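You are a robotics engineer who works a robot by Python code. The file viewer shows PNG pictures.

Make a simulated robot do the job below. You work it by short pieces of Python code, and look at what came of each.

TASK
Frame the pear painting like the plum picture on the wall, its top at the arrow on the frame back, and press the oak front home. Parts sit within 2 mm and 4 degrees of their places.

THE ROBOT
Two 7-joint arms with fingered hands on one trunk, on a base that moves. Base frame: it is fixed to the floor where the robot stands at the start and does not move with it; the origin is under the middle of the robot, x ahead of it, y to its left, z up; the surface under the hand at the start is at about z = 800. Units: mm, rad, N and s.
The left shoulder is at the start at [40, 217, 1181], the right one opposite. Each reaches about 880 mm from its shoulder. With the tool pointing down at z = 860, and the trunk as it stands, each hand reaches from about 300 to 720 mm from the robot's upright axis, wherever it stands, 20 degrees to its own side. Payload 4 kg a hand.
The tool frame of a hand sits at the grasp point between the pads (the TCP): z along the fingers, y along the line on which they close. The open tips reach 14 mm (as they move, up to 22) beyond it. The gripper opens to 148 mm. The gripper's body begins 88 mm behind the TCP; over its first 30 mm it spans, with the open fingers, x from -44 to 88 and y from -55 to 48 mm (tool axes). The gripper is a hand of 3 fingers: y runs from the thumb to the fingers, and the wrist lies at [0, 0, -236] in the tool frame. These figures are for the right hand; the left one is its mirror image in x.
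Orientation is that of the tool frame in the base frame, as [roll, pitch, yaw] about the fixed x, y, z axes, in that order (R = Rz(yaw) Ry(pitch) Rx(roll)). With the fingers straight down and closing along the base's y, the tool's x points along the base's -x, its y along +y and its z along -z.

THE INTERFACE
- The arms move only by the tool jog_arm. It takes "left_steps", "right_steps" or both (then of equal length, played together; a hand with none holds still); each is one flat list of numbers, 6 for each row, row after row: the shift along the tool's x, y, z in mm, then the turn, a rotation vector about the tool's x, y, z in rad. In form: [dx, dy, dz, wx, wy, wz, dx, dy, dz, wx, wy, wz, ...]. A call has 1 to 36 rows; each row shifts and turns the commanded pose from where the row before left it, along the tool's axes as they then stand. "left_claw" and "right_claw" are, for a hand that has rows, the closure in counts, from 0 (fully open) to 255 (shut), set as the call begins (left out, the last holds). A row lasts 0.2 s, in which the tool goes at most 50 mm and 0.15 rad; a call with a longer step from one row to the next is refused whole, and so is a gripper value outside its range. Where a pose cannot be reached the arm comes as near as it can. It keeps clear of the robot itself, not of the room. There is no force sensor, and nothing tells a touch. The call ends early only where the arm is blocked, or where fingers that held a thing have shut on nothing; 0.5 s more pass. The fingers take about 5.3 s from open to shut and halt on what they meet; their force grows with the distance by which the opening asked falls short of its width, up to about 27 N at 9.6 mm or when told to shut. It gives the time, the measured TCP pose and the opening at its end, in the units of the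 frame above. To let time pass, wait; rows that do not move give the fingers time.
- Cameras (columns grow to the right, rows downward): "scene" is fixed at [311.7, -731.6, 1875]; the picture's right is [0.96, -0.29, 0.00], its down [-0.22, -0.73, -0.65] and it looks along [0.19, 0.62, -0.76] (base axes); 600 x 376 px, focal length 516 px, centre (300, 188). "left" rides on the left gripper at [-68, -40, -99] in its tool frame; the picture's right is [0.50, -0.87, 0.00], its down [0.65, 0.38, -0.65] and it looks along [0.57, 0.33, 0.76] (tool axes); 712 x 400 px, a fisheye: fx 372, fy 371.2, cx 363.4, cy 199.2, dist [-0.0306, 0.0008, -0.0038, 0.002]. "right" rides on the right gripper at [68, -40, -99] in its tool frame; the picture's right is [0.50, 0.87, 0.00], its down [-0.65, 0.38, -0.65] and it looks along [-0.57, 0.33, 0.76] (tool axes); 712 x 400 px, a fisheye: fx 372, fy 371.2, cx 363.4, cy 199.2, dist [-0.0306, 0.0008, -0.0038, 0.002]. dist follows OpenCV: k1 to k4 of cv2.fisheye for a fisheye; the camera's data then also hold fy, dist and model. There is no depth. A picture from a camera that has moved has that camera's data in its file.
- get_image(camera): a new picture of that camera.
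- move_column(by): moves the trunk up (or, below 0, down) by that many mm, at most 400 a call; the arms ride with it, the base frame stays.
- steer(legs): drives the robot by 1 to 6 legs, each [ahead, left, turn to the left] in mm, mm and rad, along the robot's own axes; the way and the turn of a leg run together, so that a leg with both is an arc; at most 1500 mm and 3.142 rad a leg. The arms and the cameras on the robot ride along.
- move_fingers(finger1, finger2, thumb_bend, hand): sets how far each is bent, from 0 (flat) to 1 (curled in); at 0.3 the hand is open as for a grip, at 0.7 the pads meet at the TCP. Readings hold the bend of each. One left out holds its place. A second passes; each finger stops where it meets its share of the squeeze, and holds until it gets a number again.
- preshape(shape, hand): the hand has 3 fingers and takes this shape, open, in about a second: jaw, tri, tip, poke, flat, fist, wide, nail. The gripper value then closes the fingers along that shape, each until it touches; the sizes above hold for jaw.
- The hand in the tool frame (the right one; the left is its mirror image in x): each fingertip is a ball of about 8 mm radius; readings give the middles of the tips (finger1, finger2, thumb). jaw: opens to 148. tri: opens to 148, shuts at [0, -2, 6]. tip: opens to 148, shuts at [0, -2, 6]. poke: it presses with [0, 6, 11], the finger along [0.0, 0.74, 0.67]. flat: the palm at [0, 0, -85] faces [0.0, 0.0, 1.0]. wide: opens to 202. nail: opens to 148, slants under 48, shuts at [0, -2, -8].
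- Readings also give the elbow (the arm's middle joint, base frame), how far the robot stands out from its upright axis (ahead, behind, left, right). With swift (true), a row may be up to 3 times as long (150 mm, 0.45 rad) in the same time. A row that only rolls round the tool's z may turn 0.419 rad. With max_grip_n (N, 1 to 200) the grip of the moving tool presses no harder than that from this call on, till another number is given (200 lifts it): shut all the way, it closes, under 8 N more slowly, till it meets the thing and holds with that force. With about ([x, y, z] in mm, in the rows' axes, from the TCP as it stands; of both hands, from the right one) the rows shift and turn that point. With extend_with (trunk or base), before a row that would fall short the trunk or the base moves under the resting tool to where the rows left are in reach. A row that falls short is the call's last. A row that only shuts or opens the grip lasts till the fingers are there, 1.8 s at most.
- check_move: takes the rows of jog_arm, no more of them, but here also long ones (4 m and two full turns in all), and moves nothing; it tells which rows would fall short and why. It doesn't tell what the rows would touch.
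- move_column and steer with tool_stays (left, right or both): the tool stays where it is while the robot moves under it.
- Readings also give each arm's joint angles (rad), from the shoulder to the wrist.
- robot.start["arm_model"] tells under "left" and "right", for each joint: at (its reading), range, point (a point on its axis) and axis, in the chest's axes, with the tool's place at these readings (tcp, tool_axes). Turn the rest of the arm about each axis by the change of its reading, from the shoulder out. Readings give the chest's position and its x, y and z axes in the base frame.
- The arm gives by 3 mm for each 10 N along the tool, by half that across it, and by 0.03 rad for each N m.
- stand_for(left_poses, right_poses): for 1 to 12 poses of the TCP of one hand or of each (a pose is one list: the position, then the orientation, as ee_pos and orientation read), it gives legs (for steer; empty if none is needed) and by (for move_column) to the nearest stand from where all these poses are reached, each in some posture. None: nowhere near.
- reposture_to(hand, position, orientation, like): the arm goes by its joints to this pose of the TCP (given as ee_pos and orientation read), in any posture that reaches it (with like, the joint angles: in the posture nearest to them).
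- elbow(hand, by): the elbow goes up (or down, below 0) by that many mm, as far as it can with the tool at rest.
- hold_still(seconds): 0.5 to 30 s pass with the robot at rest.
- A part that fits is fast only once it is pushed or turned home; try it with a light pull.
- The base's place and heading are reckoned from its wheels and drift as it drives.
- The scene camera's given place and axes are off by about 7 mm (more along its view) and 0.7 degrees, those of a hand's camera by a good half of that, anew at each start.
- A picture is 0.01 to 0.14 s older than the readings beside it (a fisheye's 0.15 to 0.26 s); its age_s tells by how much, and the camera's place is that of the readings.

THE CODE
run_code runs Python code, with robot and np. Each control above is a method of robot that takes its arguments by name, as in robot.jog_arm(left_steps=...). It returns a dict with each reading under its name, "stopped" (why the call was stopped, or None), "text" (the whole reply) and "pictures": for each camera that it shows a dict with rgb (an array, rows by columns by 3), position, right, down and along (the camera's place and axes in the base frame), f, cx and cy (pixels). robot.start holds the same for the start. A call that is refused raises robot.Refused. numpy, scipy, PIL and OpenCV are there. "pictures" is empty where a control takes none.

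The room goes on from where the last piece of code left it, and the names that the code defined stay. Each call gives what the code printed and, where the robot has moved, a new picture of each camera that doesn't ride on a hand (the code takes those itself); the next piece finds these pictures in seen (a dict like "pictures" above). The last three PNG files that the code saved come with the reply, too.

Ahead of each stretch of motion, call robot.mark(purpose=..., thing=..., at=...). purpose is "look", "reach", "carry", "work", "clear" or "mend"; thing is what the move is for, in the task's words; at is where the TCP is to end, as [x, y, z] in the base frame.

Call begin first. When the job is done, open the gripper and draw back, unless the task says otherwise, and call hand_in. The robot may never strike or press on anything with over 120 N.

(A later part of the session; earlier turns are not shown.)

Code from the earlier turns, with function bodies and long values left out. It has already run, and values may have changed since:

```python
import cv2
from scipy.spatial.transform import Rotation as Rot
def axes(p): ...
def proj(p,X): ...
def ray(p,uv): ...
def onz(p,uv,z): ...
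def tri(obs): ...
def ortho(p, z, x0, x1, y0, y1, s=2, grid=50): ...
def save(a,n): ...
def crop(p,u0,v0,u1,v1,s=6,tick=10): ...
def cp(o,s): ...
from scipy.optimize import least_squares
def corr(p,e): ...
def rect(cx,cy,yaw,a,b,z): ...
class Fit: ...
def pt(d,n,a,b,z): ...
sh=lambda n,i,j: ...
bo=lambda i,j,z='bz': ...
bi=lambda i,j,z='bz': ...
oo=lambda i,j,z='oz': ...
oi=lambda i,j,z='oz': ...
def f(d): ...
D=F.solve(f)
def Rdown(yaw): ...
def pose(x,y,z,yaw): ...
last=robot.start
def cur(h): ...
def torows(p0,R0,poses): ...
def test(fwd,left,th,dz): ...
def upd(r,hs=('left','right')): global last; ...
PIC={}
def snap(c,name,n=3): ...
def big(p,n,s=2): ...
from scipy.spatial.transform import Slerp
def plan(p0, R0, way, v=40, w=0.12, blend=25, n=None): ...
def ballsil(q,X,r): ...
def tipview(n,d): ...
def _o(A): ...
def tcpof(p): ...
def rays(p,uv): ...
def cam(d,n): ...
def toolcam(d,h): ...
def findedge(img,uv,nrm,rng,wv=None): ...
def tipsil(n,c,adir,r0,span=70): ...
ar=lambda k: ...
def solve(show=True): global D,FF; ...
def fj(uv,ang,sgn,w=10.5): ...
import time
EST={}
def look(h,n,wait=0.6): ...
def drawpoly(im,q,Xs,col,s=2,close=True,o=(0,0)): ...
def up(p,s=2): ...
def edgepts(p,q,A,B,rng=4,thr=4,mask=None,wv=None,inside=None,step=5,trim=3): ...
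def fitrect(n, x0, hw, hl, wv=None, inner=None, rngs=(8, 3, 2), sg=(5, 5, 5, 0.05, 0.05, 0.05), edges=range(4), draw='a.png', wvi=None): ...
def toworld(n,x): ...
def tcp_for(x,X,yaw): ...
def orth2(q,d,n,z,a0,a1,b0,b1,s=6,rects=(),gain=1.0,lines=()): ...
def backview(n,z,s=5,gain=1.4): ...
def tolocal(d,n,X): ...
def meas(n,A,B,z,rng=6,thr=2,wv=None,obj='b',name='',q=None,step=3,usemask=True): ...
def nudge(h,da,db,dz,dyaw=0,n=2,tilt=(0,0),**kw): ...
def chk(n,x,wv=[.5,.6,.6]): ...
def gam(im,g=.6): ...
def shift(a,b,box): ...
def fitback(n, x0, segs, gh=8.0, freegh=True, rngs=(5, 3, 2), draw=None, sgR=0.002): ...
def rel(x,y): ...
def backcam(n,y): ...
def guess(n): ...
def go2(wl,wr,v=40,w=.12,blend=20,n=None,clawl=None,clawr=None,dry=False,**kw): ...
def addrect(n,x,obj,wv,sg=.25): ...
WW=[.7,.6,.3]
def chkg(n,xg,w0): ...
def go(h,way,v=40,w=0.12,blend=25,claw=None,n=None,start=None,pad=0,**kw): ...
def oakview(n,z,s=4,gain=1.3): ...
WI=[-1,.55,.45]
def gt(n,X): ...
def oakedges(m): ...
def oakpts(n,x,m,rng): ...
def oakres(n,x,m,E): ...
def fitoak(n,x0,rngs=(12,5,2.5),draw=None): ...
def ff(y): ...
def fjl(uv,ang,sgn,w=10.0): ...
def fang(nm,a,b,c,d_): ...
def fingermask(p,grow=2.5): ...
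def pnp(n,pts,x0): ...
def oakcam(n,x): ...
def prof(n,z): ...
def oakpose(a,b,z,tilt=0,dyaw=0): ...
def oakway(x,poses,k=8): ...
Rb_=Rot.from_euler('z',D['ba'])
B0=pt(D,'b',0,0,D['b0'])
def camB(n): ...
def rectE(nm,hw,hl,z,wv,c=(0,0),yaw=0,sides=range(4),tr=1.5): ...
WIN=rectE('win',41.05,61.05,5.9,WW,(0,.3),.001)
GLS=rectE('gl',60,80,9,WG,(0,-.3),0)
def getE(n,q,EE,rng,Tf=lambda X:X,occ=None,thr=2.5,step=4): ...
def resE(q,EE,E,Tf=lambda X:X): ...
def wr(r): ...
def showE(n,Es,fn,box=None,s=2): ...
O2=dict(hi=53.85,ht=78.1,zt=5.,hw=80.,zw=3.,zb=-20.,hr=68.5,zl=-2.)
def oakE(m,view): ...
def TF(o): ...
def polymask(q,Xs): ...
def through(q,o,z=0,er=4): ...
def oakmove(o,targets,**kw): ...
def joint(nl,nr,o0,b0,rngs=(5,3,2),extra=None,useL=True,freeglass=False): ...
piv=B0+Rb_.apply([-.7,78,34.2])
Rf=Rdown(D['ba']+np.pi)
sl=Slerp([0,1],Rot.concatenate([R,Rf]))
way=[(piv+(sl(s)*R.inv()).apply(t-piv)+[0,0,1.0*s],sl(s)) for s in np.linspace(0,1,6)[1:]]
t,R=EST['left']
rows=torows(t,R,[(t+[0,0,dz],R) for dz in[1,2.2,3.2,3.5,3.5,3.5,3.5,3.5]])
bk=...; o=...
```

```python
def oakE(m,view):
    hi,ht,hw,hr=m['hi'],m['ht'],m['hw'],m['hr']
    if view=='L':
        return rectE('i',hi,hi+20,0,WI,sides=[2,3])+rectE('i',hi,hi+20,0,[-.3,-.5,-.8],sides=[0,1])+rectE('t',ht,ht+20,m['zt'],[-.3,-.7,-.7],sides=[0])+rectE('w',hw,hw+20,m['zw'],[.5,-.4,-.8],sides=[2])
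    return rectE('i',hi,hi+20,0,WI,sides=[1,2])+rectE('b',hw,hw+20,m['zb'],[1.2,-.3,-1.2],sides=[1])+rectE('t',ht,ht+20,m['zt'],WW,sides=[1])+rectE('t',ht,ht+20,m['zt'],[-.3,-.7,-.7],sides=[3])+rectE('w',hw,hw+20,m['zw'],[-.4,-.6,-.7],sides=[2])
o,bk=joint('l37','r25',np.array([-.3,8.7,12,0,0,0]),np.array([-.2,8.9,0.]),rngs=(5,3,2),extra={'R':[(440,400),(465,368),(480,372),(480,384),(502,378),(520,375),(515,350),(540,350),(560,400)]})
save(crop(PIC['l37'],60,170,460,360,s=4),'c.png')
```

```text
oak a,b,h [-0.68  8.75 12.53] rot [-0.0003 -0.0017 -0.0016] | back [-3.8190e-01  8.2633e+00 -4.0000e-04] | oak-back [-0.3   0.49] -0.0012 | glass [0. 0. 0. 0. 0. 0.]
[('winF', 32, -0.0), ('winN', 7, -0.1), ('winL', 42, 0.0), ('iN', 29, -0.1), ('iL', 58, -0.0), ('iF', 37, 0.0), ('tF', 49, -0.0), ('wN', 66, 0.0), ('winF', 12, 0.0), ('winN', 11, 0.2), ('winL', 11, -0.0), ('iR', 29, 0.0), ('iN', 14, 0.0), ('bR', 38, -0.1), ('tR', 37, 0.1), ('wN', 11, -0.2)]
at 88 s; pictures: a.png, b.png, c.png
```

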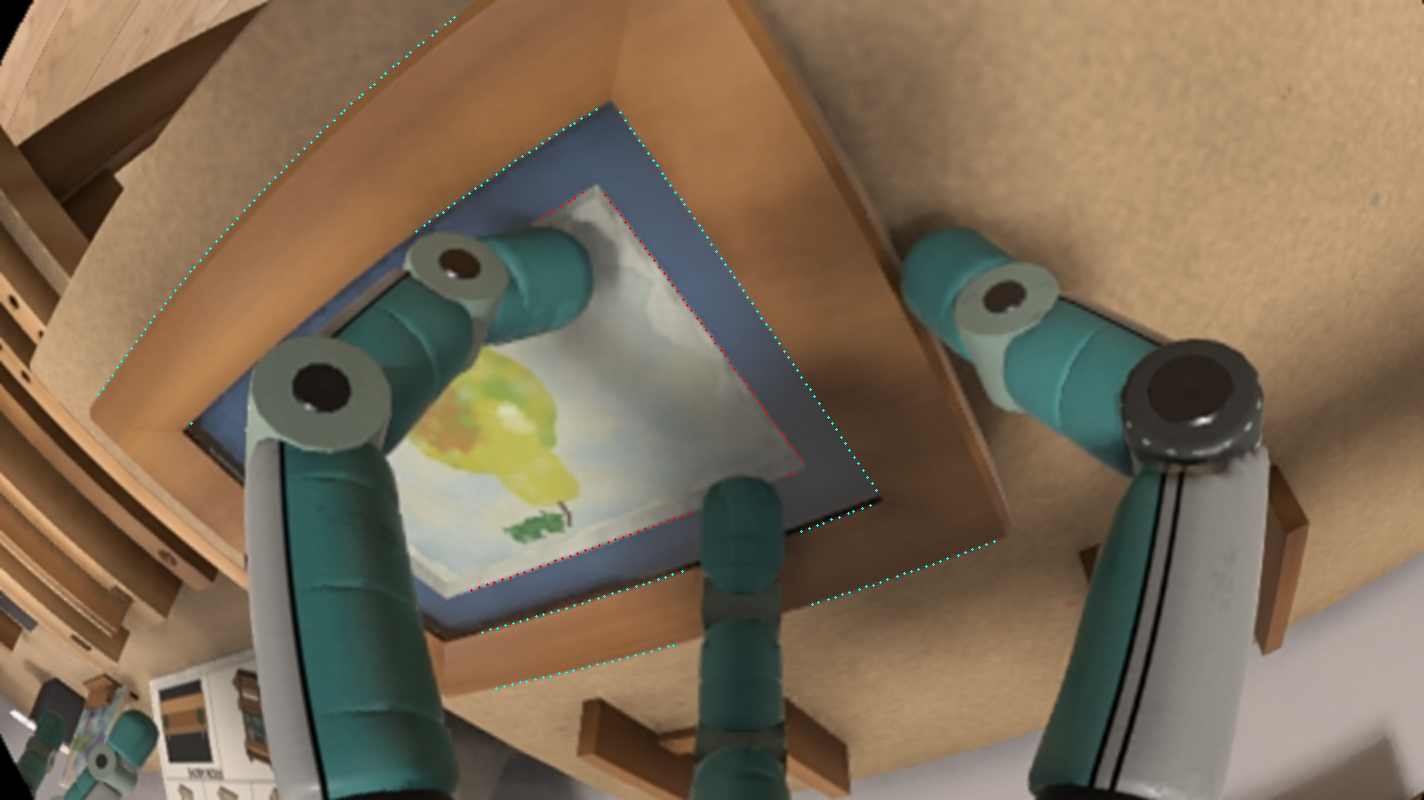

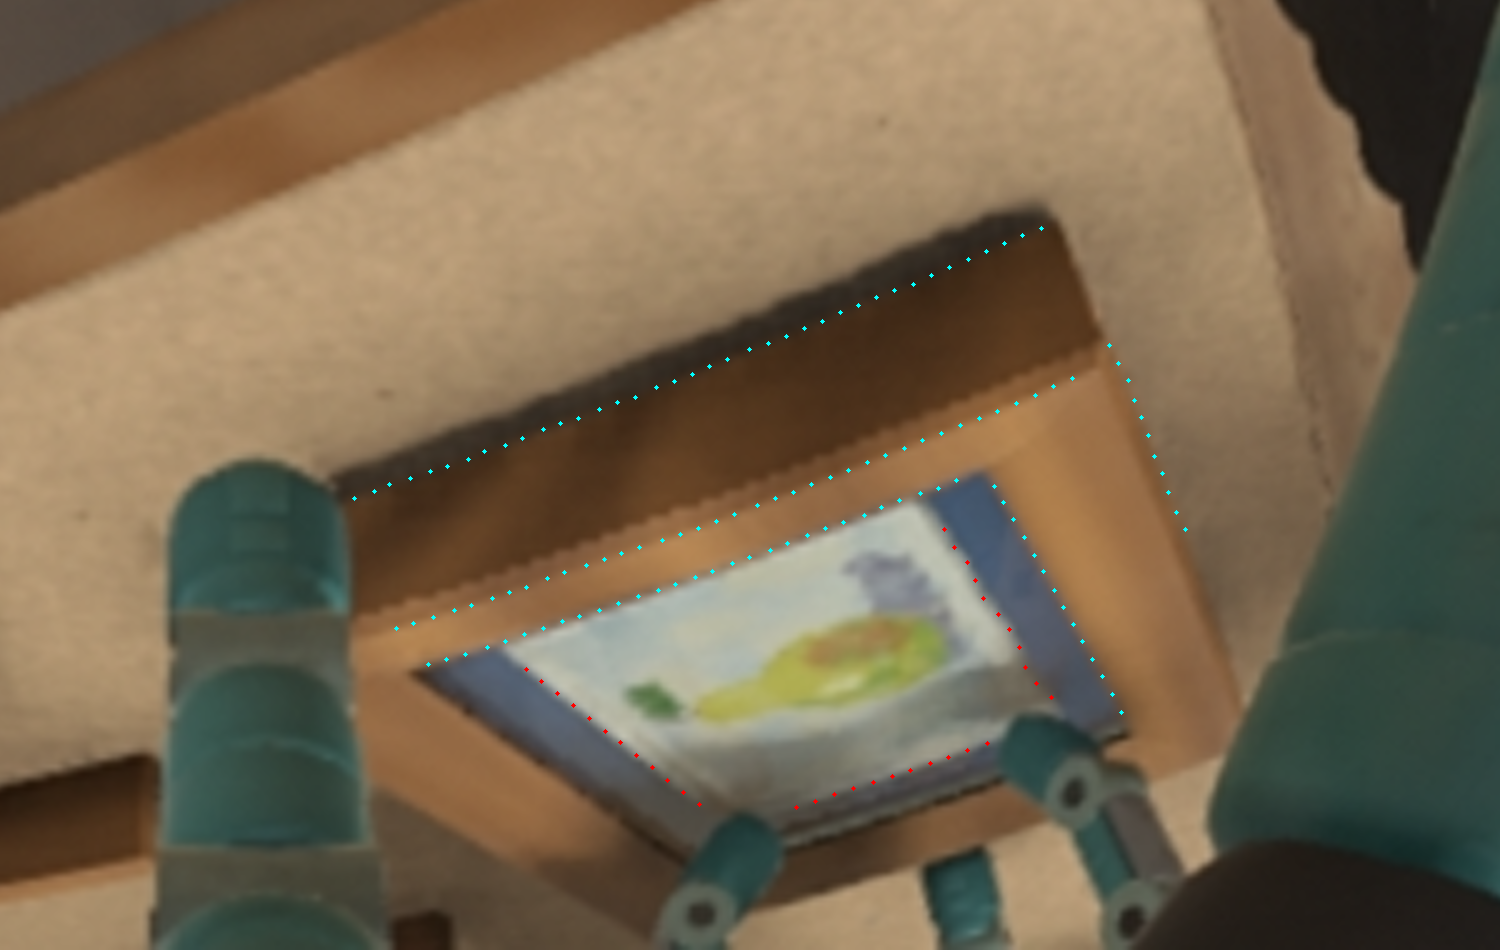

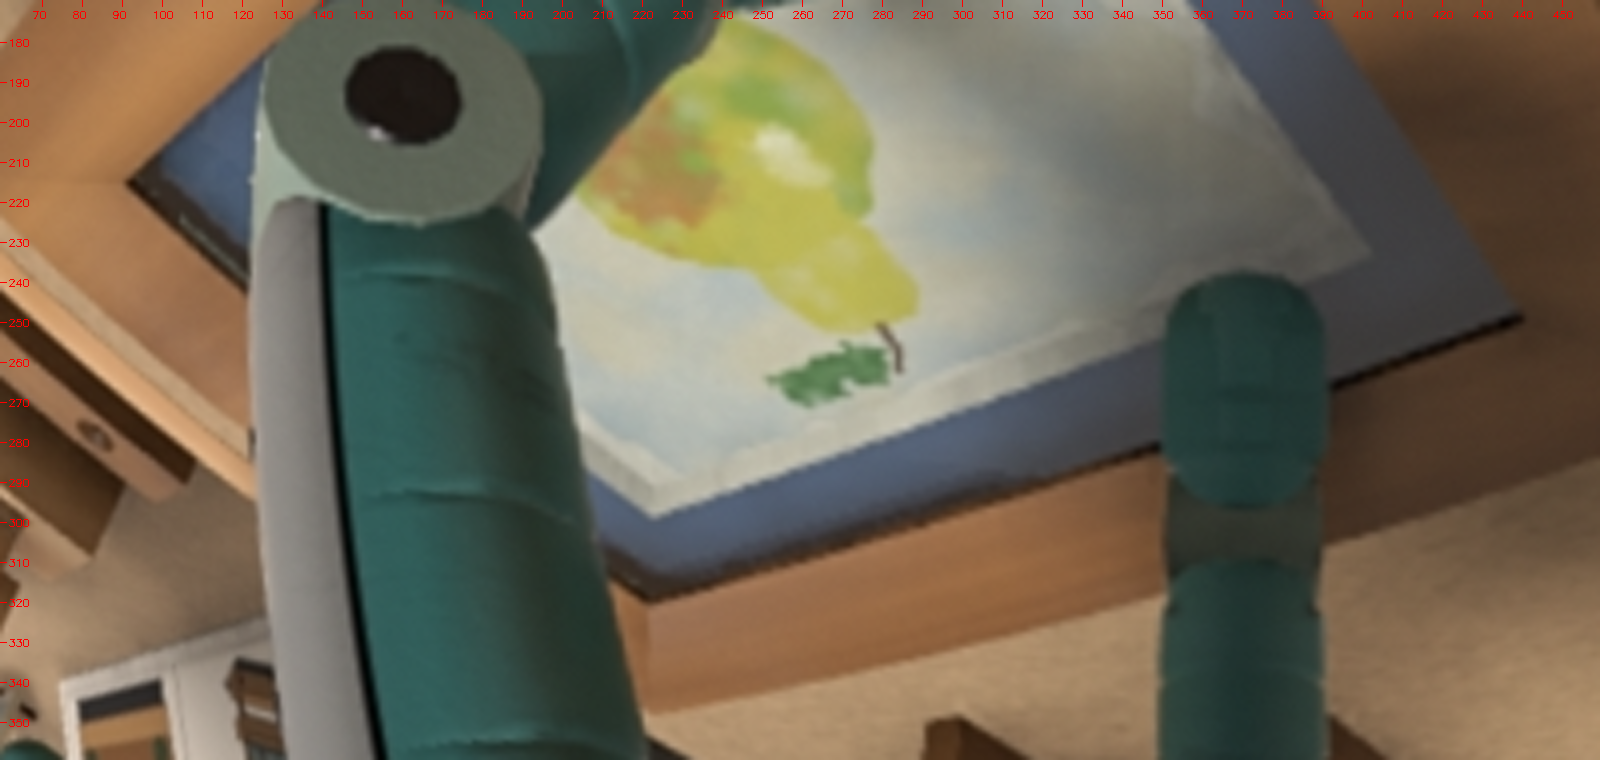

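```python
print({k:(v if not hasattr(v,'shape') else v.shape) for k,v in last.items() if k not in ('text','pictures')})
p=robot.get_image(camera='scene')['pictures']['scene']
from PIL import Image
Image.fromarray(p['rgb']).resize((1200,752),Image.LANCZOS).save('a.png')
p=robot.get_image(camera='left')['pictures']['left']
Image.fromarray(p['rgb']).resize((1424,800),Image.LANCZOS).save('b.png')
p=robot.get_image(camera='right')['pictures']['right']
Image.fromarray(p['rgb']).resize((1424,800),Image.LANCZOS).save('c.png')
```

```text
{'stopped': None, 'time_s': 88.2, 'left_ee_pos': [479.5, -38.3, 839.2], 'left_orientation': [-3.136, -0.004, 0.21], 'left_finger_gap': 62.0, 'left_shape': 'wide', 'left_bend': [0.54, 0.54, 0.53], 'left_fingertips': [[-33.7, 18.7, 6.0], [33.3, 18.2, 5.9], [0.4, -38.8, 6.0]], 'left_joint angles': [1.234, 0.087, -1.52, 1.775, -2.587, 2.04, 2.576], 'left_elbow': [421.1, 235.5, 1063.7], 'right_ee_pos': [504.8, -384.6, 880.0], 'right_orientation': [3.14, 0.002, -2.484], 'right_finger_gap': 161.2, 'right_shape': 'wide', 'right_bend': [0.24, 0.24, 0.16], 'right_fingertips': [[77.2, 43.6, 2.0], [-78.0, 44.7, 1.7], [0.0, -89.3, 2.2]], 'right_joint angles': [1.255, 1.4, -1.443, 2.15, -2.255, 1.738, 1.321], 'right_elbow': [316.6, -590.1, 1157.6], "left joints allow a turn about the tool's z of": [5.934, -0.524], 'trunk travel left (down, up)': [-352.0, 154.0], 'robot x, y, heading': [83.5, -47.5, 0.191], 'stands out': [469.0, 276.0, 282.0, 643.0], 'chest position': [87.7, -52.3, 1180.7], 'chest axes': [[0.9828, 0.1847, -0.0035], [-0.1846, 0.9828, 0.002], [0.0038, -0.0013, 1.0]]}
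at 88 s; pictures: a.png, b.png, c.png
```

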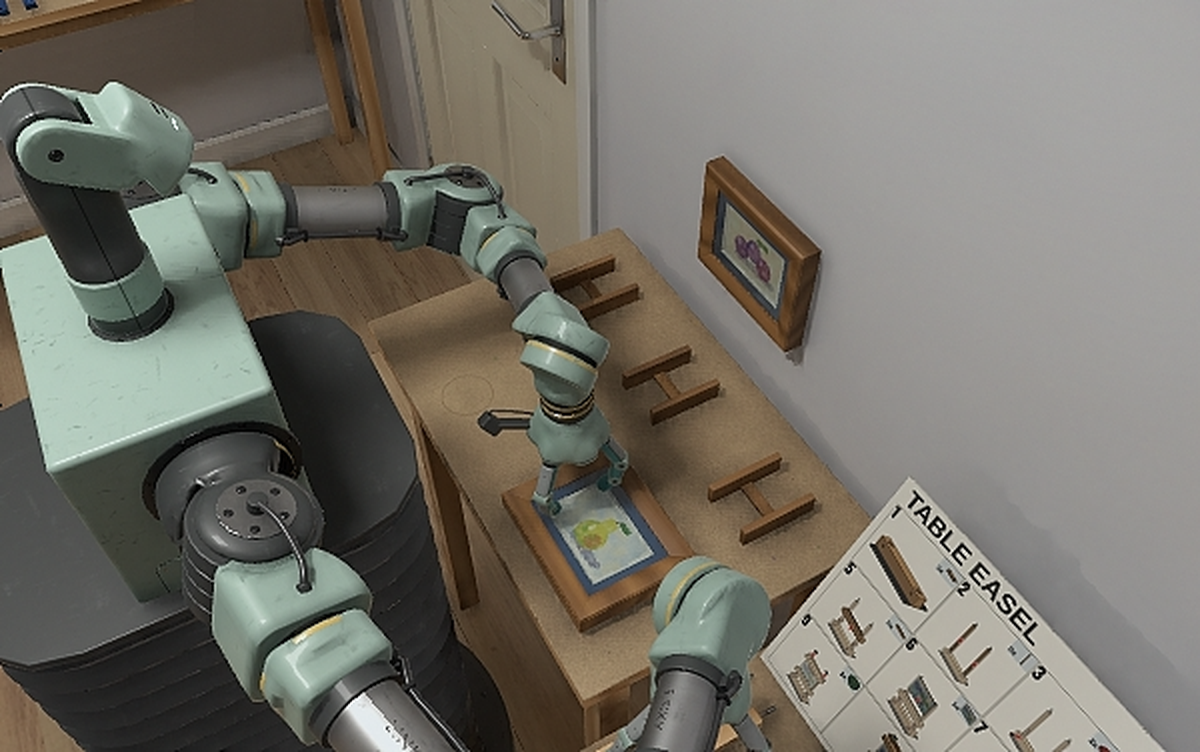

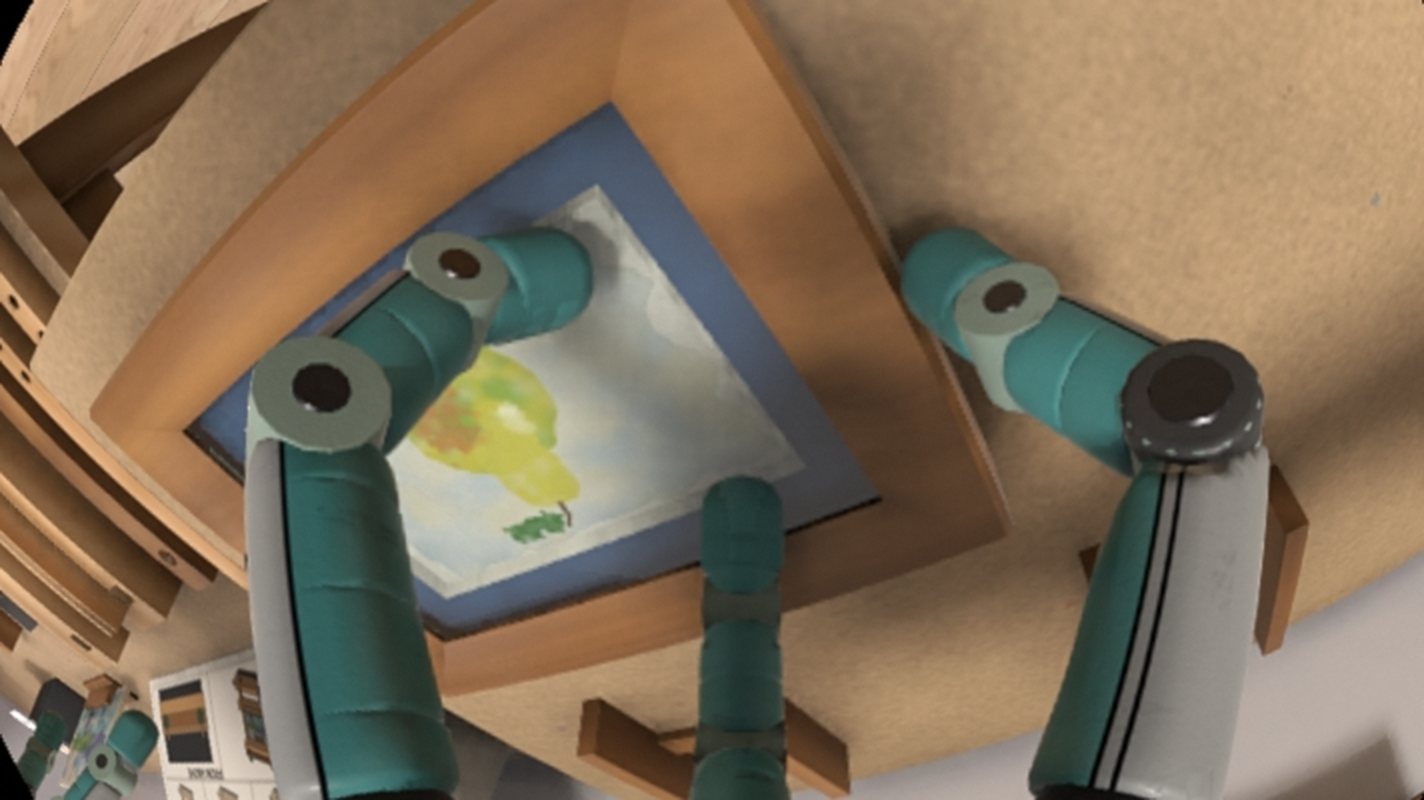

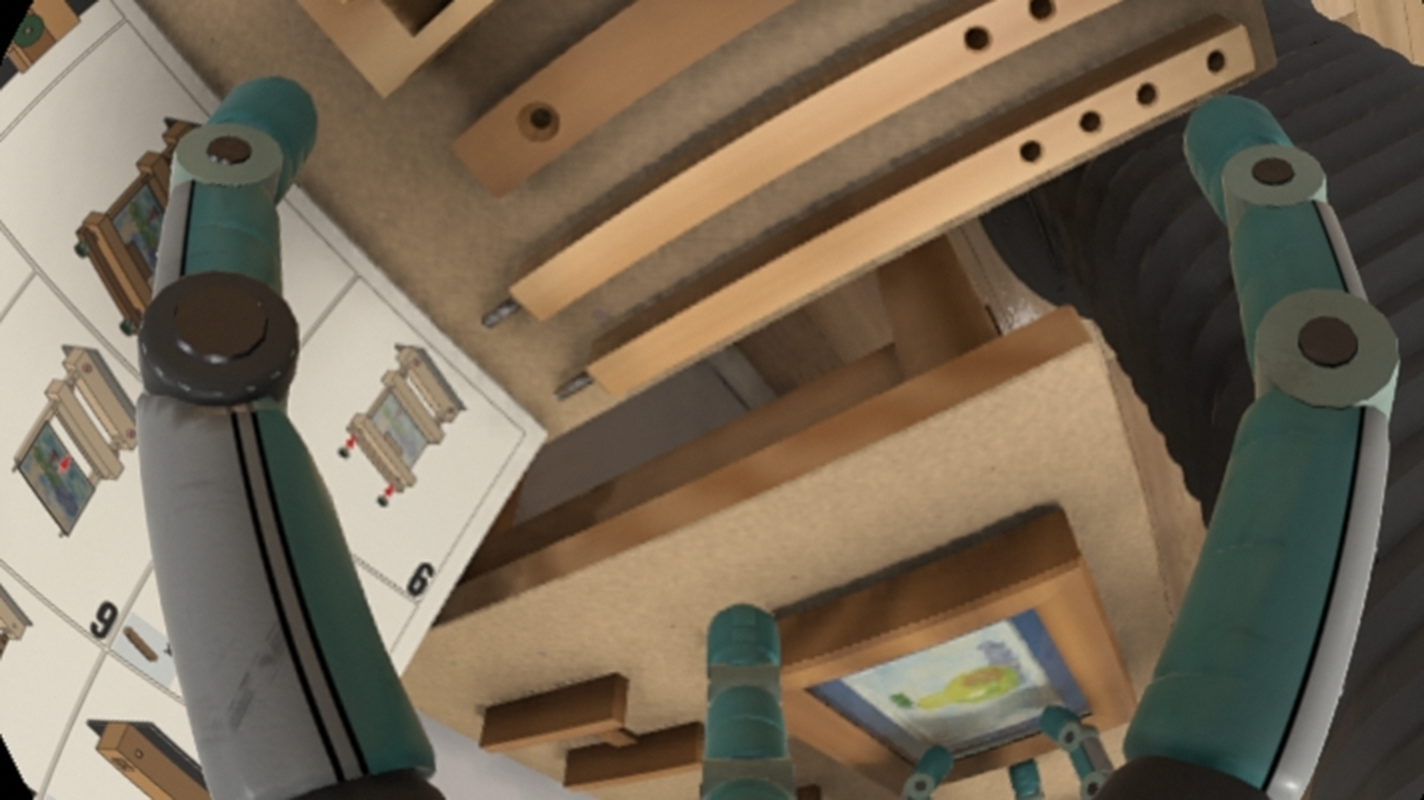

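```python
ba=D['ba'];RL=Rdown(ba+np.pi);RR=Rdown(ba)
PL=lambda z:pt(D,'b',-0.7,8.75+90.5,z);PR=lambda z:pt(D,'b',-0.7,8.75-90.5,z)
print(PL(860),PR(860))
robot.mark(purpose='reach',thing='oak front',at=[float(v) for v in PR(843)])
wl=[(pt(D,'b',-1.3,81,853),RL),(PL(860),RL)]
wr_=[(pt(D,'b',-8,-112,878),Rdown(ba+.06)),(PR(860),RR)]
r=go2(wl,wr_,v=24,blend=14,clawr=255,max_grip_n=200)
if r:
    look('left','l38',1.5);look('right','r26',.3)
    save(up(PIC['l38']),'a.png');save(up(PIC['r26']),'b.png')
```

```text
[475.93390214 -17.28405612 860.        ] [ 513.17882137 -194.41060972  860.        ]
t 91.0 stopped None base [83.5, -47.5, 0.191] chest [86.9, -51.7, 1180.2]
left [476.5 -18.2 858.5] rpy [ 2.6000e-03  1.0000e-03 -2.9326e+00] gap 61.0 bend [0.54, 0.54, 0.53] tips [[-33.7, 18.7, 6.0], [33.3, 18.2, 5.9], [0.2, -38.1, 6.9]] q [1.265, 0.147, -1.496, 1.852, -2.557, 2.066, 2.574]
right [ 512.  -193.1  860.4] rpy [-0.0016  0.      0.2126] gap 95.7 bend [0.44, 0.47, 0.43] tips [[48.4, 28.5, 6.5], [-44.3, 25.2, 5.9], [-0.2, -58.0, 6.1]] q [1.227, 0.867, -1.426, 2.175, -2.463, 1.951, 2.196]
l38 tcp [476.2 -18.1 857.5] [ 1.5000e-03 -8.0000e-04 -2.9311e+00]
r26 tcp [ 512.5 -195.1  860.6] [-0.0023 -0.001   0.2131]
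at 94 s; pictures: scene, a.png, b.png
```

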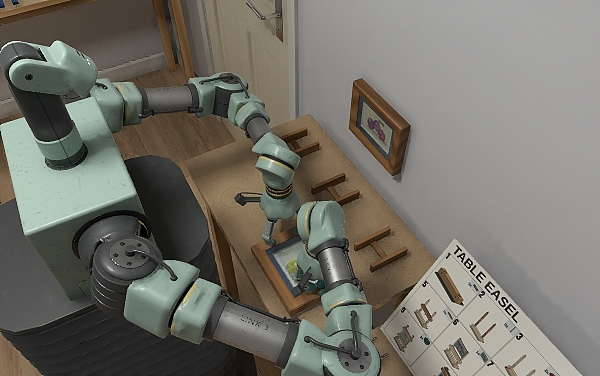

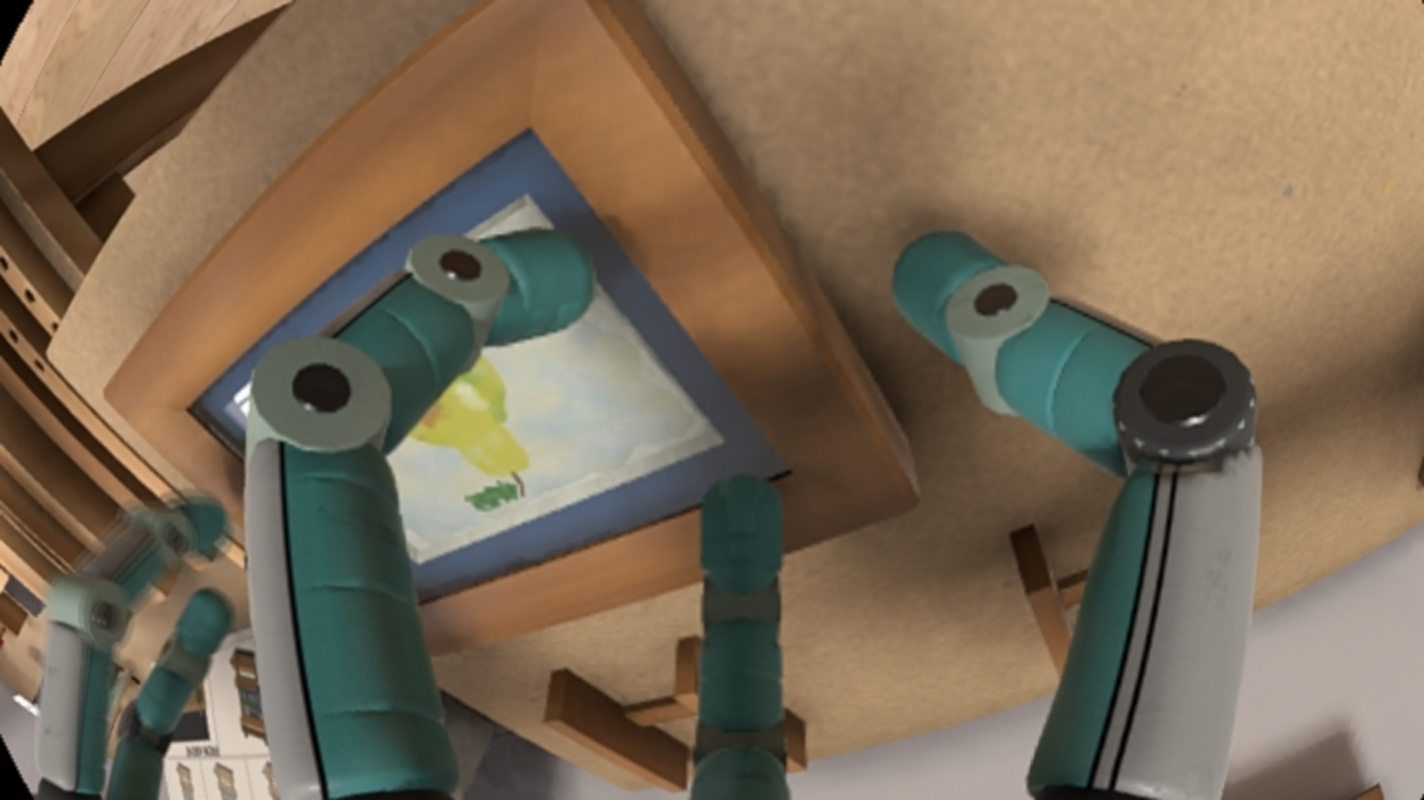

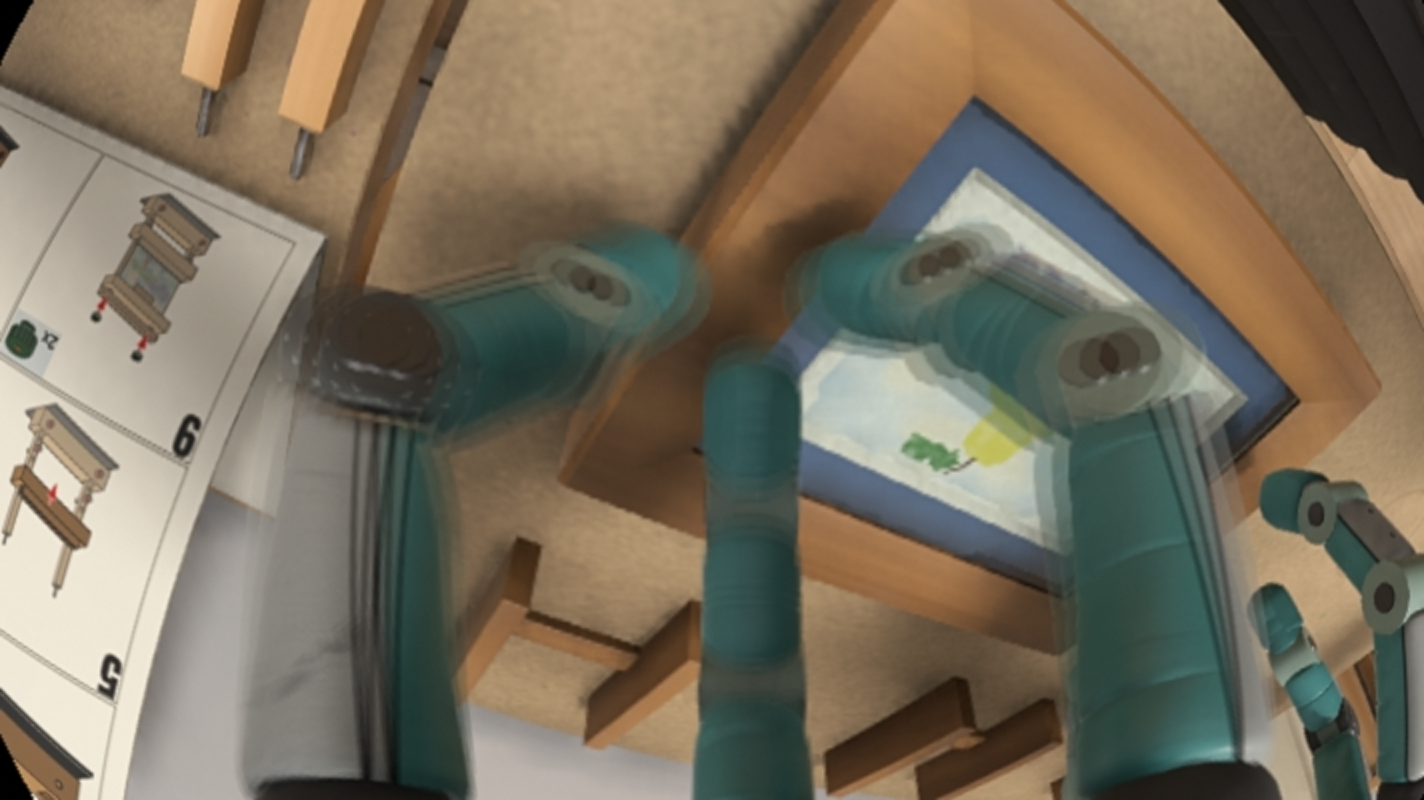

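```python
print(O2); print(WIN); print(GLS)
look('left','l39',1.0);look('right','r27',.3)
save(up(PIC['l39']),'a.png');save(up(PIC['r27']),'b.png')
```

```text
{'hi': np.float64(53.86937562295955), 'ht': np.float64(77.69729030316198), 'zt': np.float64(5.074724122085025), 'hw': np.float64(80.29836032383456), 'zw': 0.0, 'zb': np.float64(-21.335832731255636), 'hr': np.float64(69.04267784061085), 'zl': np.float64(-2.0)}
[('winF', array([40.99042948, 59.89102022,  5.9       ]), array([ 41.10952947, -59.20892023,   5.9       ]), [0.7, 0.6, 0.3]), ('winR', array([ 39.61103021, -60.71041948,   5.9       ]), array([-39.48893024, -60.78951947,   5.9       ]), [0.7, 0.6, 0.3]), ('winN', array([-40.99042948, -59.29102022,   5.9       ]), array([-41.10952947,  59.80892023,   5.9       ]), [0.7, 0.6, 0.3]), ('winL', array([-39.61103021,  61.31041948,   5.9       ]), array([39.48893024, 61.38951947,  5.9       ]), [0.7, 0.6, 0.3])]
[('glF', array([60. , 78.2,  9. ]), array([ 60. , -78.8,   9. ]), [-1, 0.65, 0.45]), ('glR', array([ 58.5, -80.3,   9. ]), array([-58.5, -80.3,   9. ]), [-1, 0.65, 0.45]), ('glN', array([-60. , -78.8,   9. ]), array([-60. ,  78.2,   9. ]), [-1, 0.65, 0.45]), ('glL', array([-58.5,  79.7,   9. ]), array([58.5, 79.7,  9. ]), [-1, 0.65, 0.45])]
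l39 tcp [476.2 -18.1 857.5] [ 1.500e-03 -8.000e-04 -2.931e+00]
r27 tcp [ 512.5 -195.1  860.6] [-0.0023 -0.001   0.2131]
at 94 s; pictures: a.png, b.png
```

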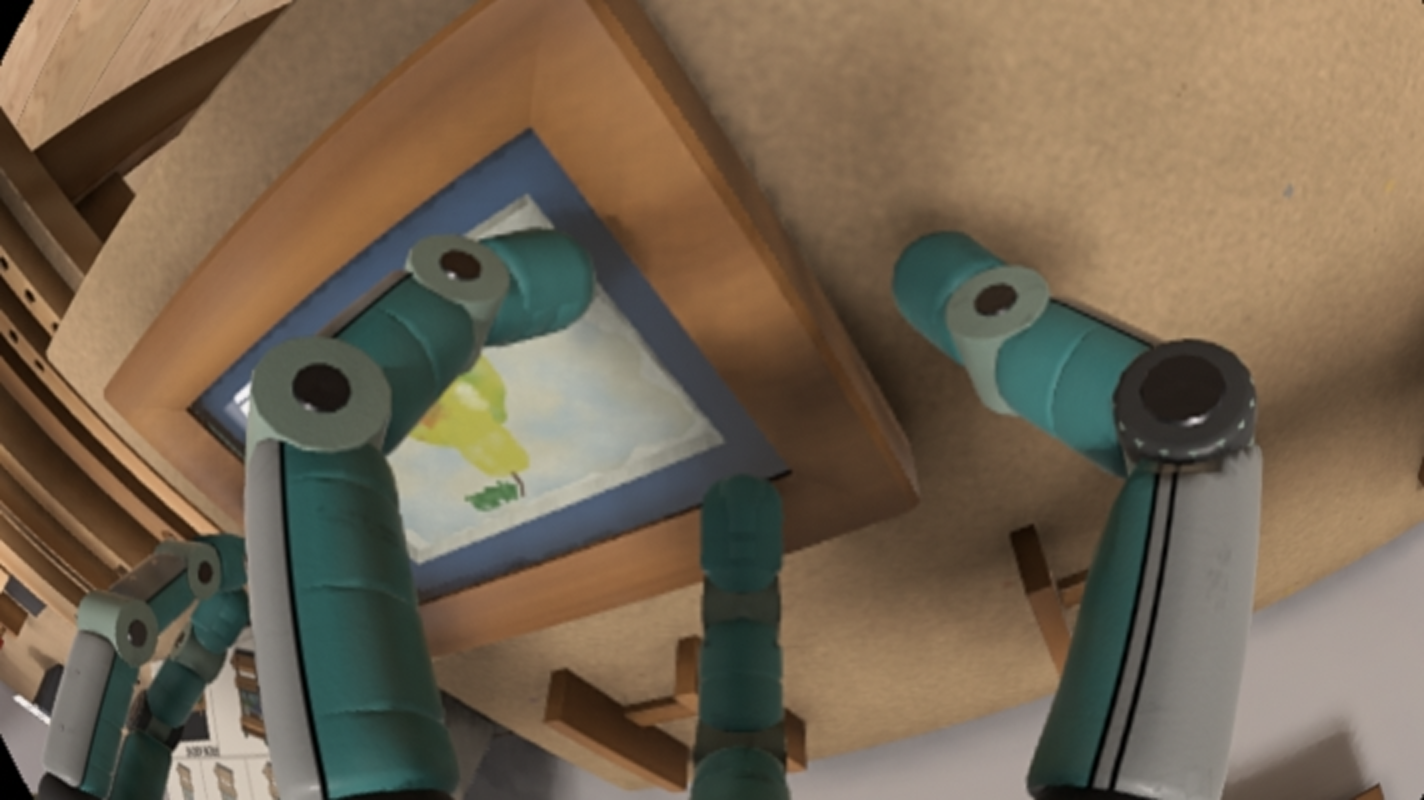

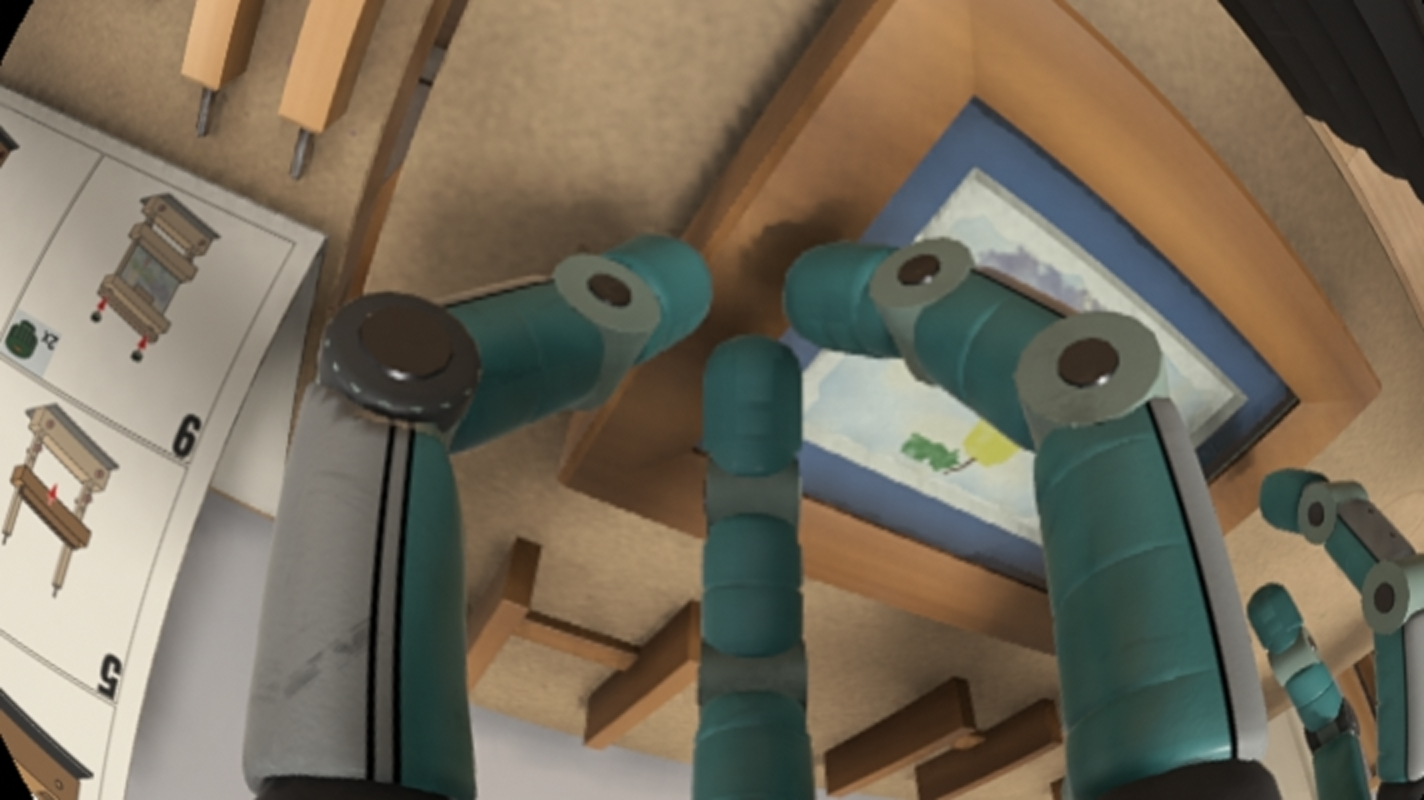

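```python
def oakE2(m,view):
    hi,ht,hw=m['hi'],m['ht'],m['hw']
    near,far=([2,3],[0,1]) if view=='L' else ([2,1],[0,3])
    return rectE('i',hi,hi+20,0,WI,sides=near)+rectE('i',hi,hi+20,0,[-.3,-.5,-.8],sides=far)+rectE('t',ht,ht+20,m['zt'],[-.3,-.7,-.7],sides=[0])+rectE('w',hw,hw+20,m['zw'],[.5,-.4,-.8],sides=[2])
def joint2(nl,nr,o0,b0,rngs=(5,3,2),extra=None,bfree=False,draw=True):
    Q0=[camB(nl),camB(nr)];b6=np.r_[b0[:2],0,0,0,b0[2]] if len(b0)==3 else np.array(b0)
    y0=np.r_[o0,np.zeros(12),b6];k=1 if bfree else .004
    sg=np.r_[[5]*3,[.03]*3,[1.]*3,[.003]*3,[1.]*3,[.003]*3,5,5,5*k,.05*k,.05*k,.03];y=y0.copy()
    un=lambda y:(y[:6],corr(Q0[0],y[6:12]),corr(Q0[1],y[12:18]),TF(y[18:24]))
    for rng in rngs:
        o,ql,qr,Tb=un(y);S_=[]
        for n,q,v in[(nl,ql,'L'),(nr,qr,'R')]:
            oc=through(q,o,er=3);ex=np.zeros((400,712),np.uint8)
            if extra is not None and v in extra:
                for pg in extra[v]: cv2.fillPoly(ex,[np.array(pg,np.int32)],1)
            S_.append((getE(n,q,WIN,rng,Tb,oc|ex),getE(n,q,oakE2(O2,v),rng,TF(o),ex)))
        def rs(y):
            o,ql,qr,Tb=un(y);r=[]
            for q,s,v in[(ql,S_[0],'L'),(qr,S_[1],'R')]: r+=resE(q,WIN,s[0],Tb)+resE(q,oakE2(O2,v),s[1],TF(o))
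            return r
        y=least_squares(lambda y:np.concatenate(wr(rs(y))+[(y-y0)/sg]),y,loss='cauchy',f_scale=.7,x_scale=sg).x
    Rk=Rot.from_rotvec(y[21:24])
    print('oak',y[:3].round(2),y[3:6].round(4),'| back',y[18:21].round(2),y[21:].round(4),'| oak in back',Rk.inv().apply(y[:3]-y[18:21]).round(2),(Rk.inv()*Rot.from_rotvec(y[3:6])).as_rotvec().round(4))
    o,ql,qr,Tb=un(y)
    for n,q,q0 in[(nl,ql,Q0[0]),(nr,qr,Q0[1])]:
        t=Rb_.inv().apply(tcpof(PIC[n])[0]-B0);t2=q['position']+(_o(axes(q0))@(t-q0['position']))@axes(q)
        print(n,'tcp read',t.round(1),'fit',t2.round(1),'rel oak',(t2-y[:3]).round(1))
    print([(e[1],len(a),float(np.median(a).round(1))) for e,a in zip(sum(S_[0],[])+sum(S_[1],[]),rs(y))])
    if draw:
        showE(nl,[(S_[0][0],(255,0,0)),(S_[0][1],(0,255,255))],'a.png');showE(nr,[(S_[1][0],(255,0,0)),(S_[1][1],(0,255,255))],'b.png')
    return y,ql,qr
PIC['r27']['tips']=np.array([[15,9,6],[-15,9,6],[0,-17,6.]])
Y0=joint2('l39','r27',[-.7,8.7,12.5,0,0,0],[-.4,8.3,0])
```

```text
oak [ 0.12  8.57 12.21] [ 0.0017 -0.0023  0.0021] | back [-0.15  8.39  0.  ] [ 0.     -0.      0.0009] | oak in back [ 0.27  0.18 12.21] [ 0.0017 -0.0023  0.0013]
l39 tcp read [-0.6 98.4 46.4] fit [-0.6 98.1 46.4] rel oak [-0.7 89.5 34.2]
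r27 tcp read [ -1.5 -82.2  49.5] fit [ -1.  -81.6  47.8] rel oak [ -1.1 -90.2  35.6]
[('winF', 35, -0.0), ('winN', 6, -0.0), ('winL', 21, -0.0), ('iN', 35, -0.1), ('iL', 52, 0.0), ('iF', 31, 0.0), ('tF', 37, -0.0), ('wN', 64, 0.1), ('winF', 24, 0.0), ('winR', 14, -0.0), ('winN', 27, 0.0), ('iN', 54, -0.0), ('iR', 24, 0.0), ('iF', 22, 0.1), ('iL', 7, -0.0), ('tF', 23, -0.0), ('wN', 59, 0.0)]
at 94 s; pictures: a.png, b.png
```

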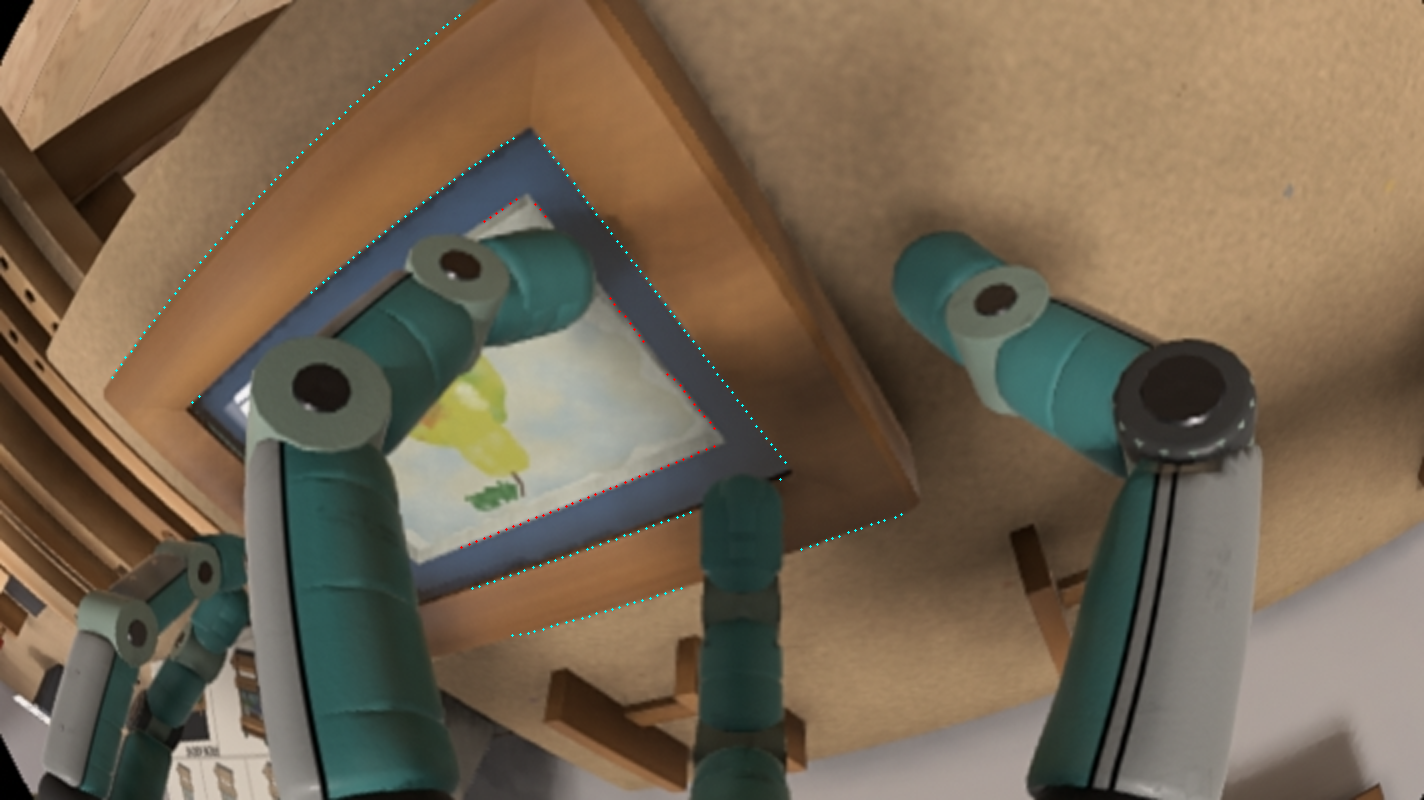

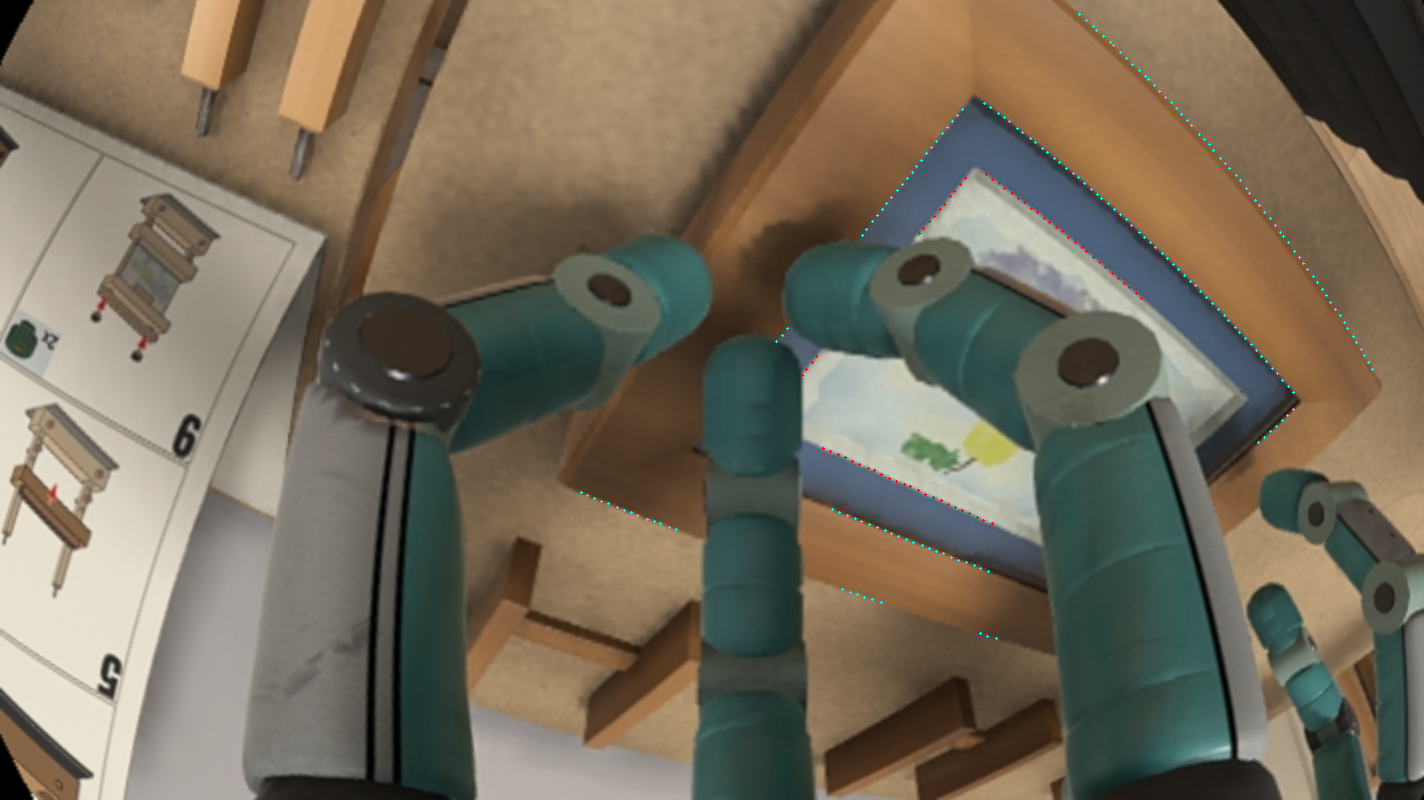

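```python
robot.mark(purpose='work',thing='oak front',at=[float(v) for v in PL(840)])
tl=EST['left'][0]+Rb_.apply([.7,1.,-15.2-7.5]);tr=EST['right'][0]+Rb_.apply([1.1,-.3,-16.6-7.5])
r=go2([(tl+[0,0,10],RL),(tl,RL)],[(tr+[0,0,10],RR),(tr,RR)],n=14,blend=2,clawl=255,clawr=255)
CMD={'left':tl.copy(),'right':tr.copy()}
print('cmd',tl,tr)
time.sleep(.6)
for h,n in(('left','l40'),('right','r28')):
    p=snap(h,n);print(n,tcpof(p)[0].round(1),'short of aim',(tcpof(p)[0]-CMD[h]).round(1))
Y1=joint2('l40','r28',[0.1,8.6,11.5,0,0,0],[-.15,8.4,0])
```

```text
t 99.3 stopped None base [83.4, -47.5, 0.191] chest [83.4, -51.8, 1180.6]
left [476.1 -18.8 843.6] rpy [ 5.6000e-03 -2.0000e-03 -2.9346e+00] gap 0.1 bend [0.71, 0.71, 0.7] tips [[-3.8, 4.3, 5.3], [6.4, 3.6, 5.3], [-0.1, -4.0, 4.9]] q [1.239, 0.148, -1.508, 1.827, -2.569, 2.039, 2.564]
right [ 514.6 -192.4  843.8] rpy [ 0.0056 -0.013   0.2026] gap 0.0 bend [0.71, 0.71, 0.7] tips [[6.3, 2.1, 6.8], [-3.9, 2.3, 5.9], [0.2, -9.3, 6.4]] q [1.208, 0.866, -1.454, 2.142, -2.466, 1.881, 2.215]
cmd [476.68709697 -17.00575071 834.80675787] [ 513.58979679 -195.14072097  836.47848799]
l40 [475.4 -17.2 842.9] short of aim [-1.3 -0.2  8.1]
r28 [ 514.4 -192.3  846.1] short of aim [0.8 2.8 9.7]
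oak [ 0.49 10.21 11.15] [ 0.0003 -0.001  -0.0002] | back [ 0.1  9.7 -0. ] [ 0.     -0.     -0.0006] | oak in back [ 0.39  0.5  11.15] [ 0.0003 -0.001   0.0003]
l40 tcp read [-1.2 99.4 31.7] fit [-1.3 99.4 32.4] rel oak [-1.8 89.2 21.2]
r28 tcp read [  0.9 -80.   35. ] fit [  2.  -79.5  31.9] rel oak [  1.5 -89.7  20.8]
[('winF', 4, -0.1), ('winR', 19, 0.0), ('winN', 41, -0.1), ('winL', 15, 0.0), ('iN', 54, -0.2), ('iL', 23, -0.0), ('iF', 12, 0.1), ('iR', 25, -0.1), ('tF', 23, -0.0), ('wN', 69, 0.2), ('winF', 12, -0.0), ('winR', 9, 0.0), ('winN', 43, 0.0), ('winL', 10, 0.0), ('iN', 55, 0.0), ('iR', 21, 0.0), ('iF', 12, 0.0), ('iL', 13, 0.0), ('tF', 16, -0.0), ('wN', 60, 0.0)]
at 99 s; pictures: scene, a.png, b.png
```

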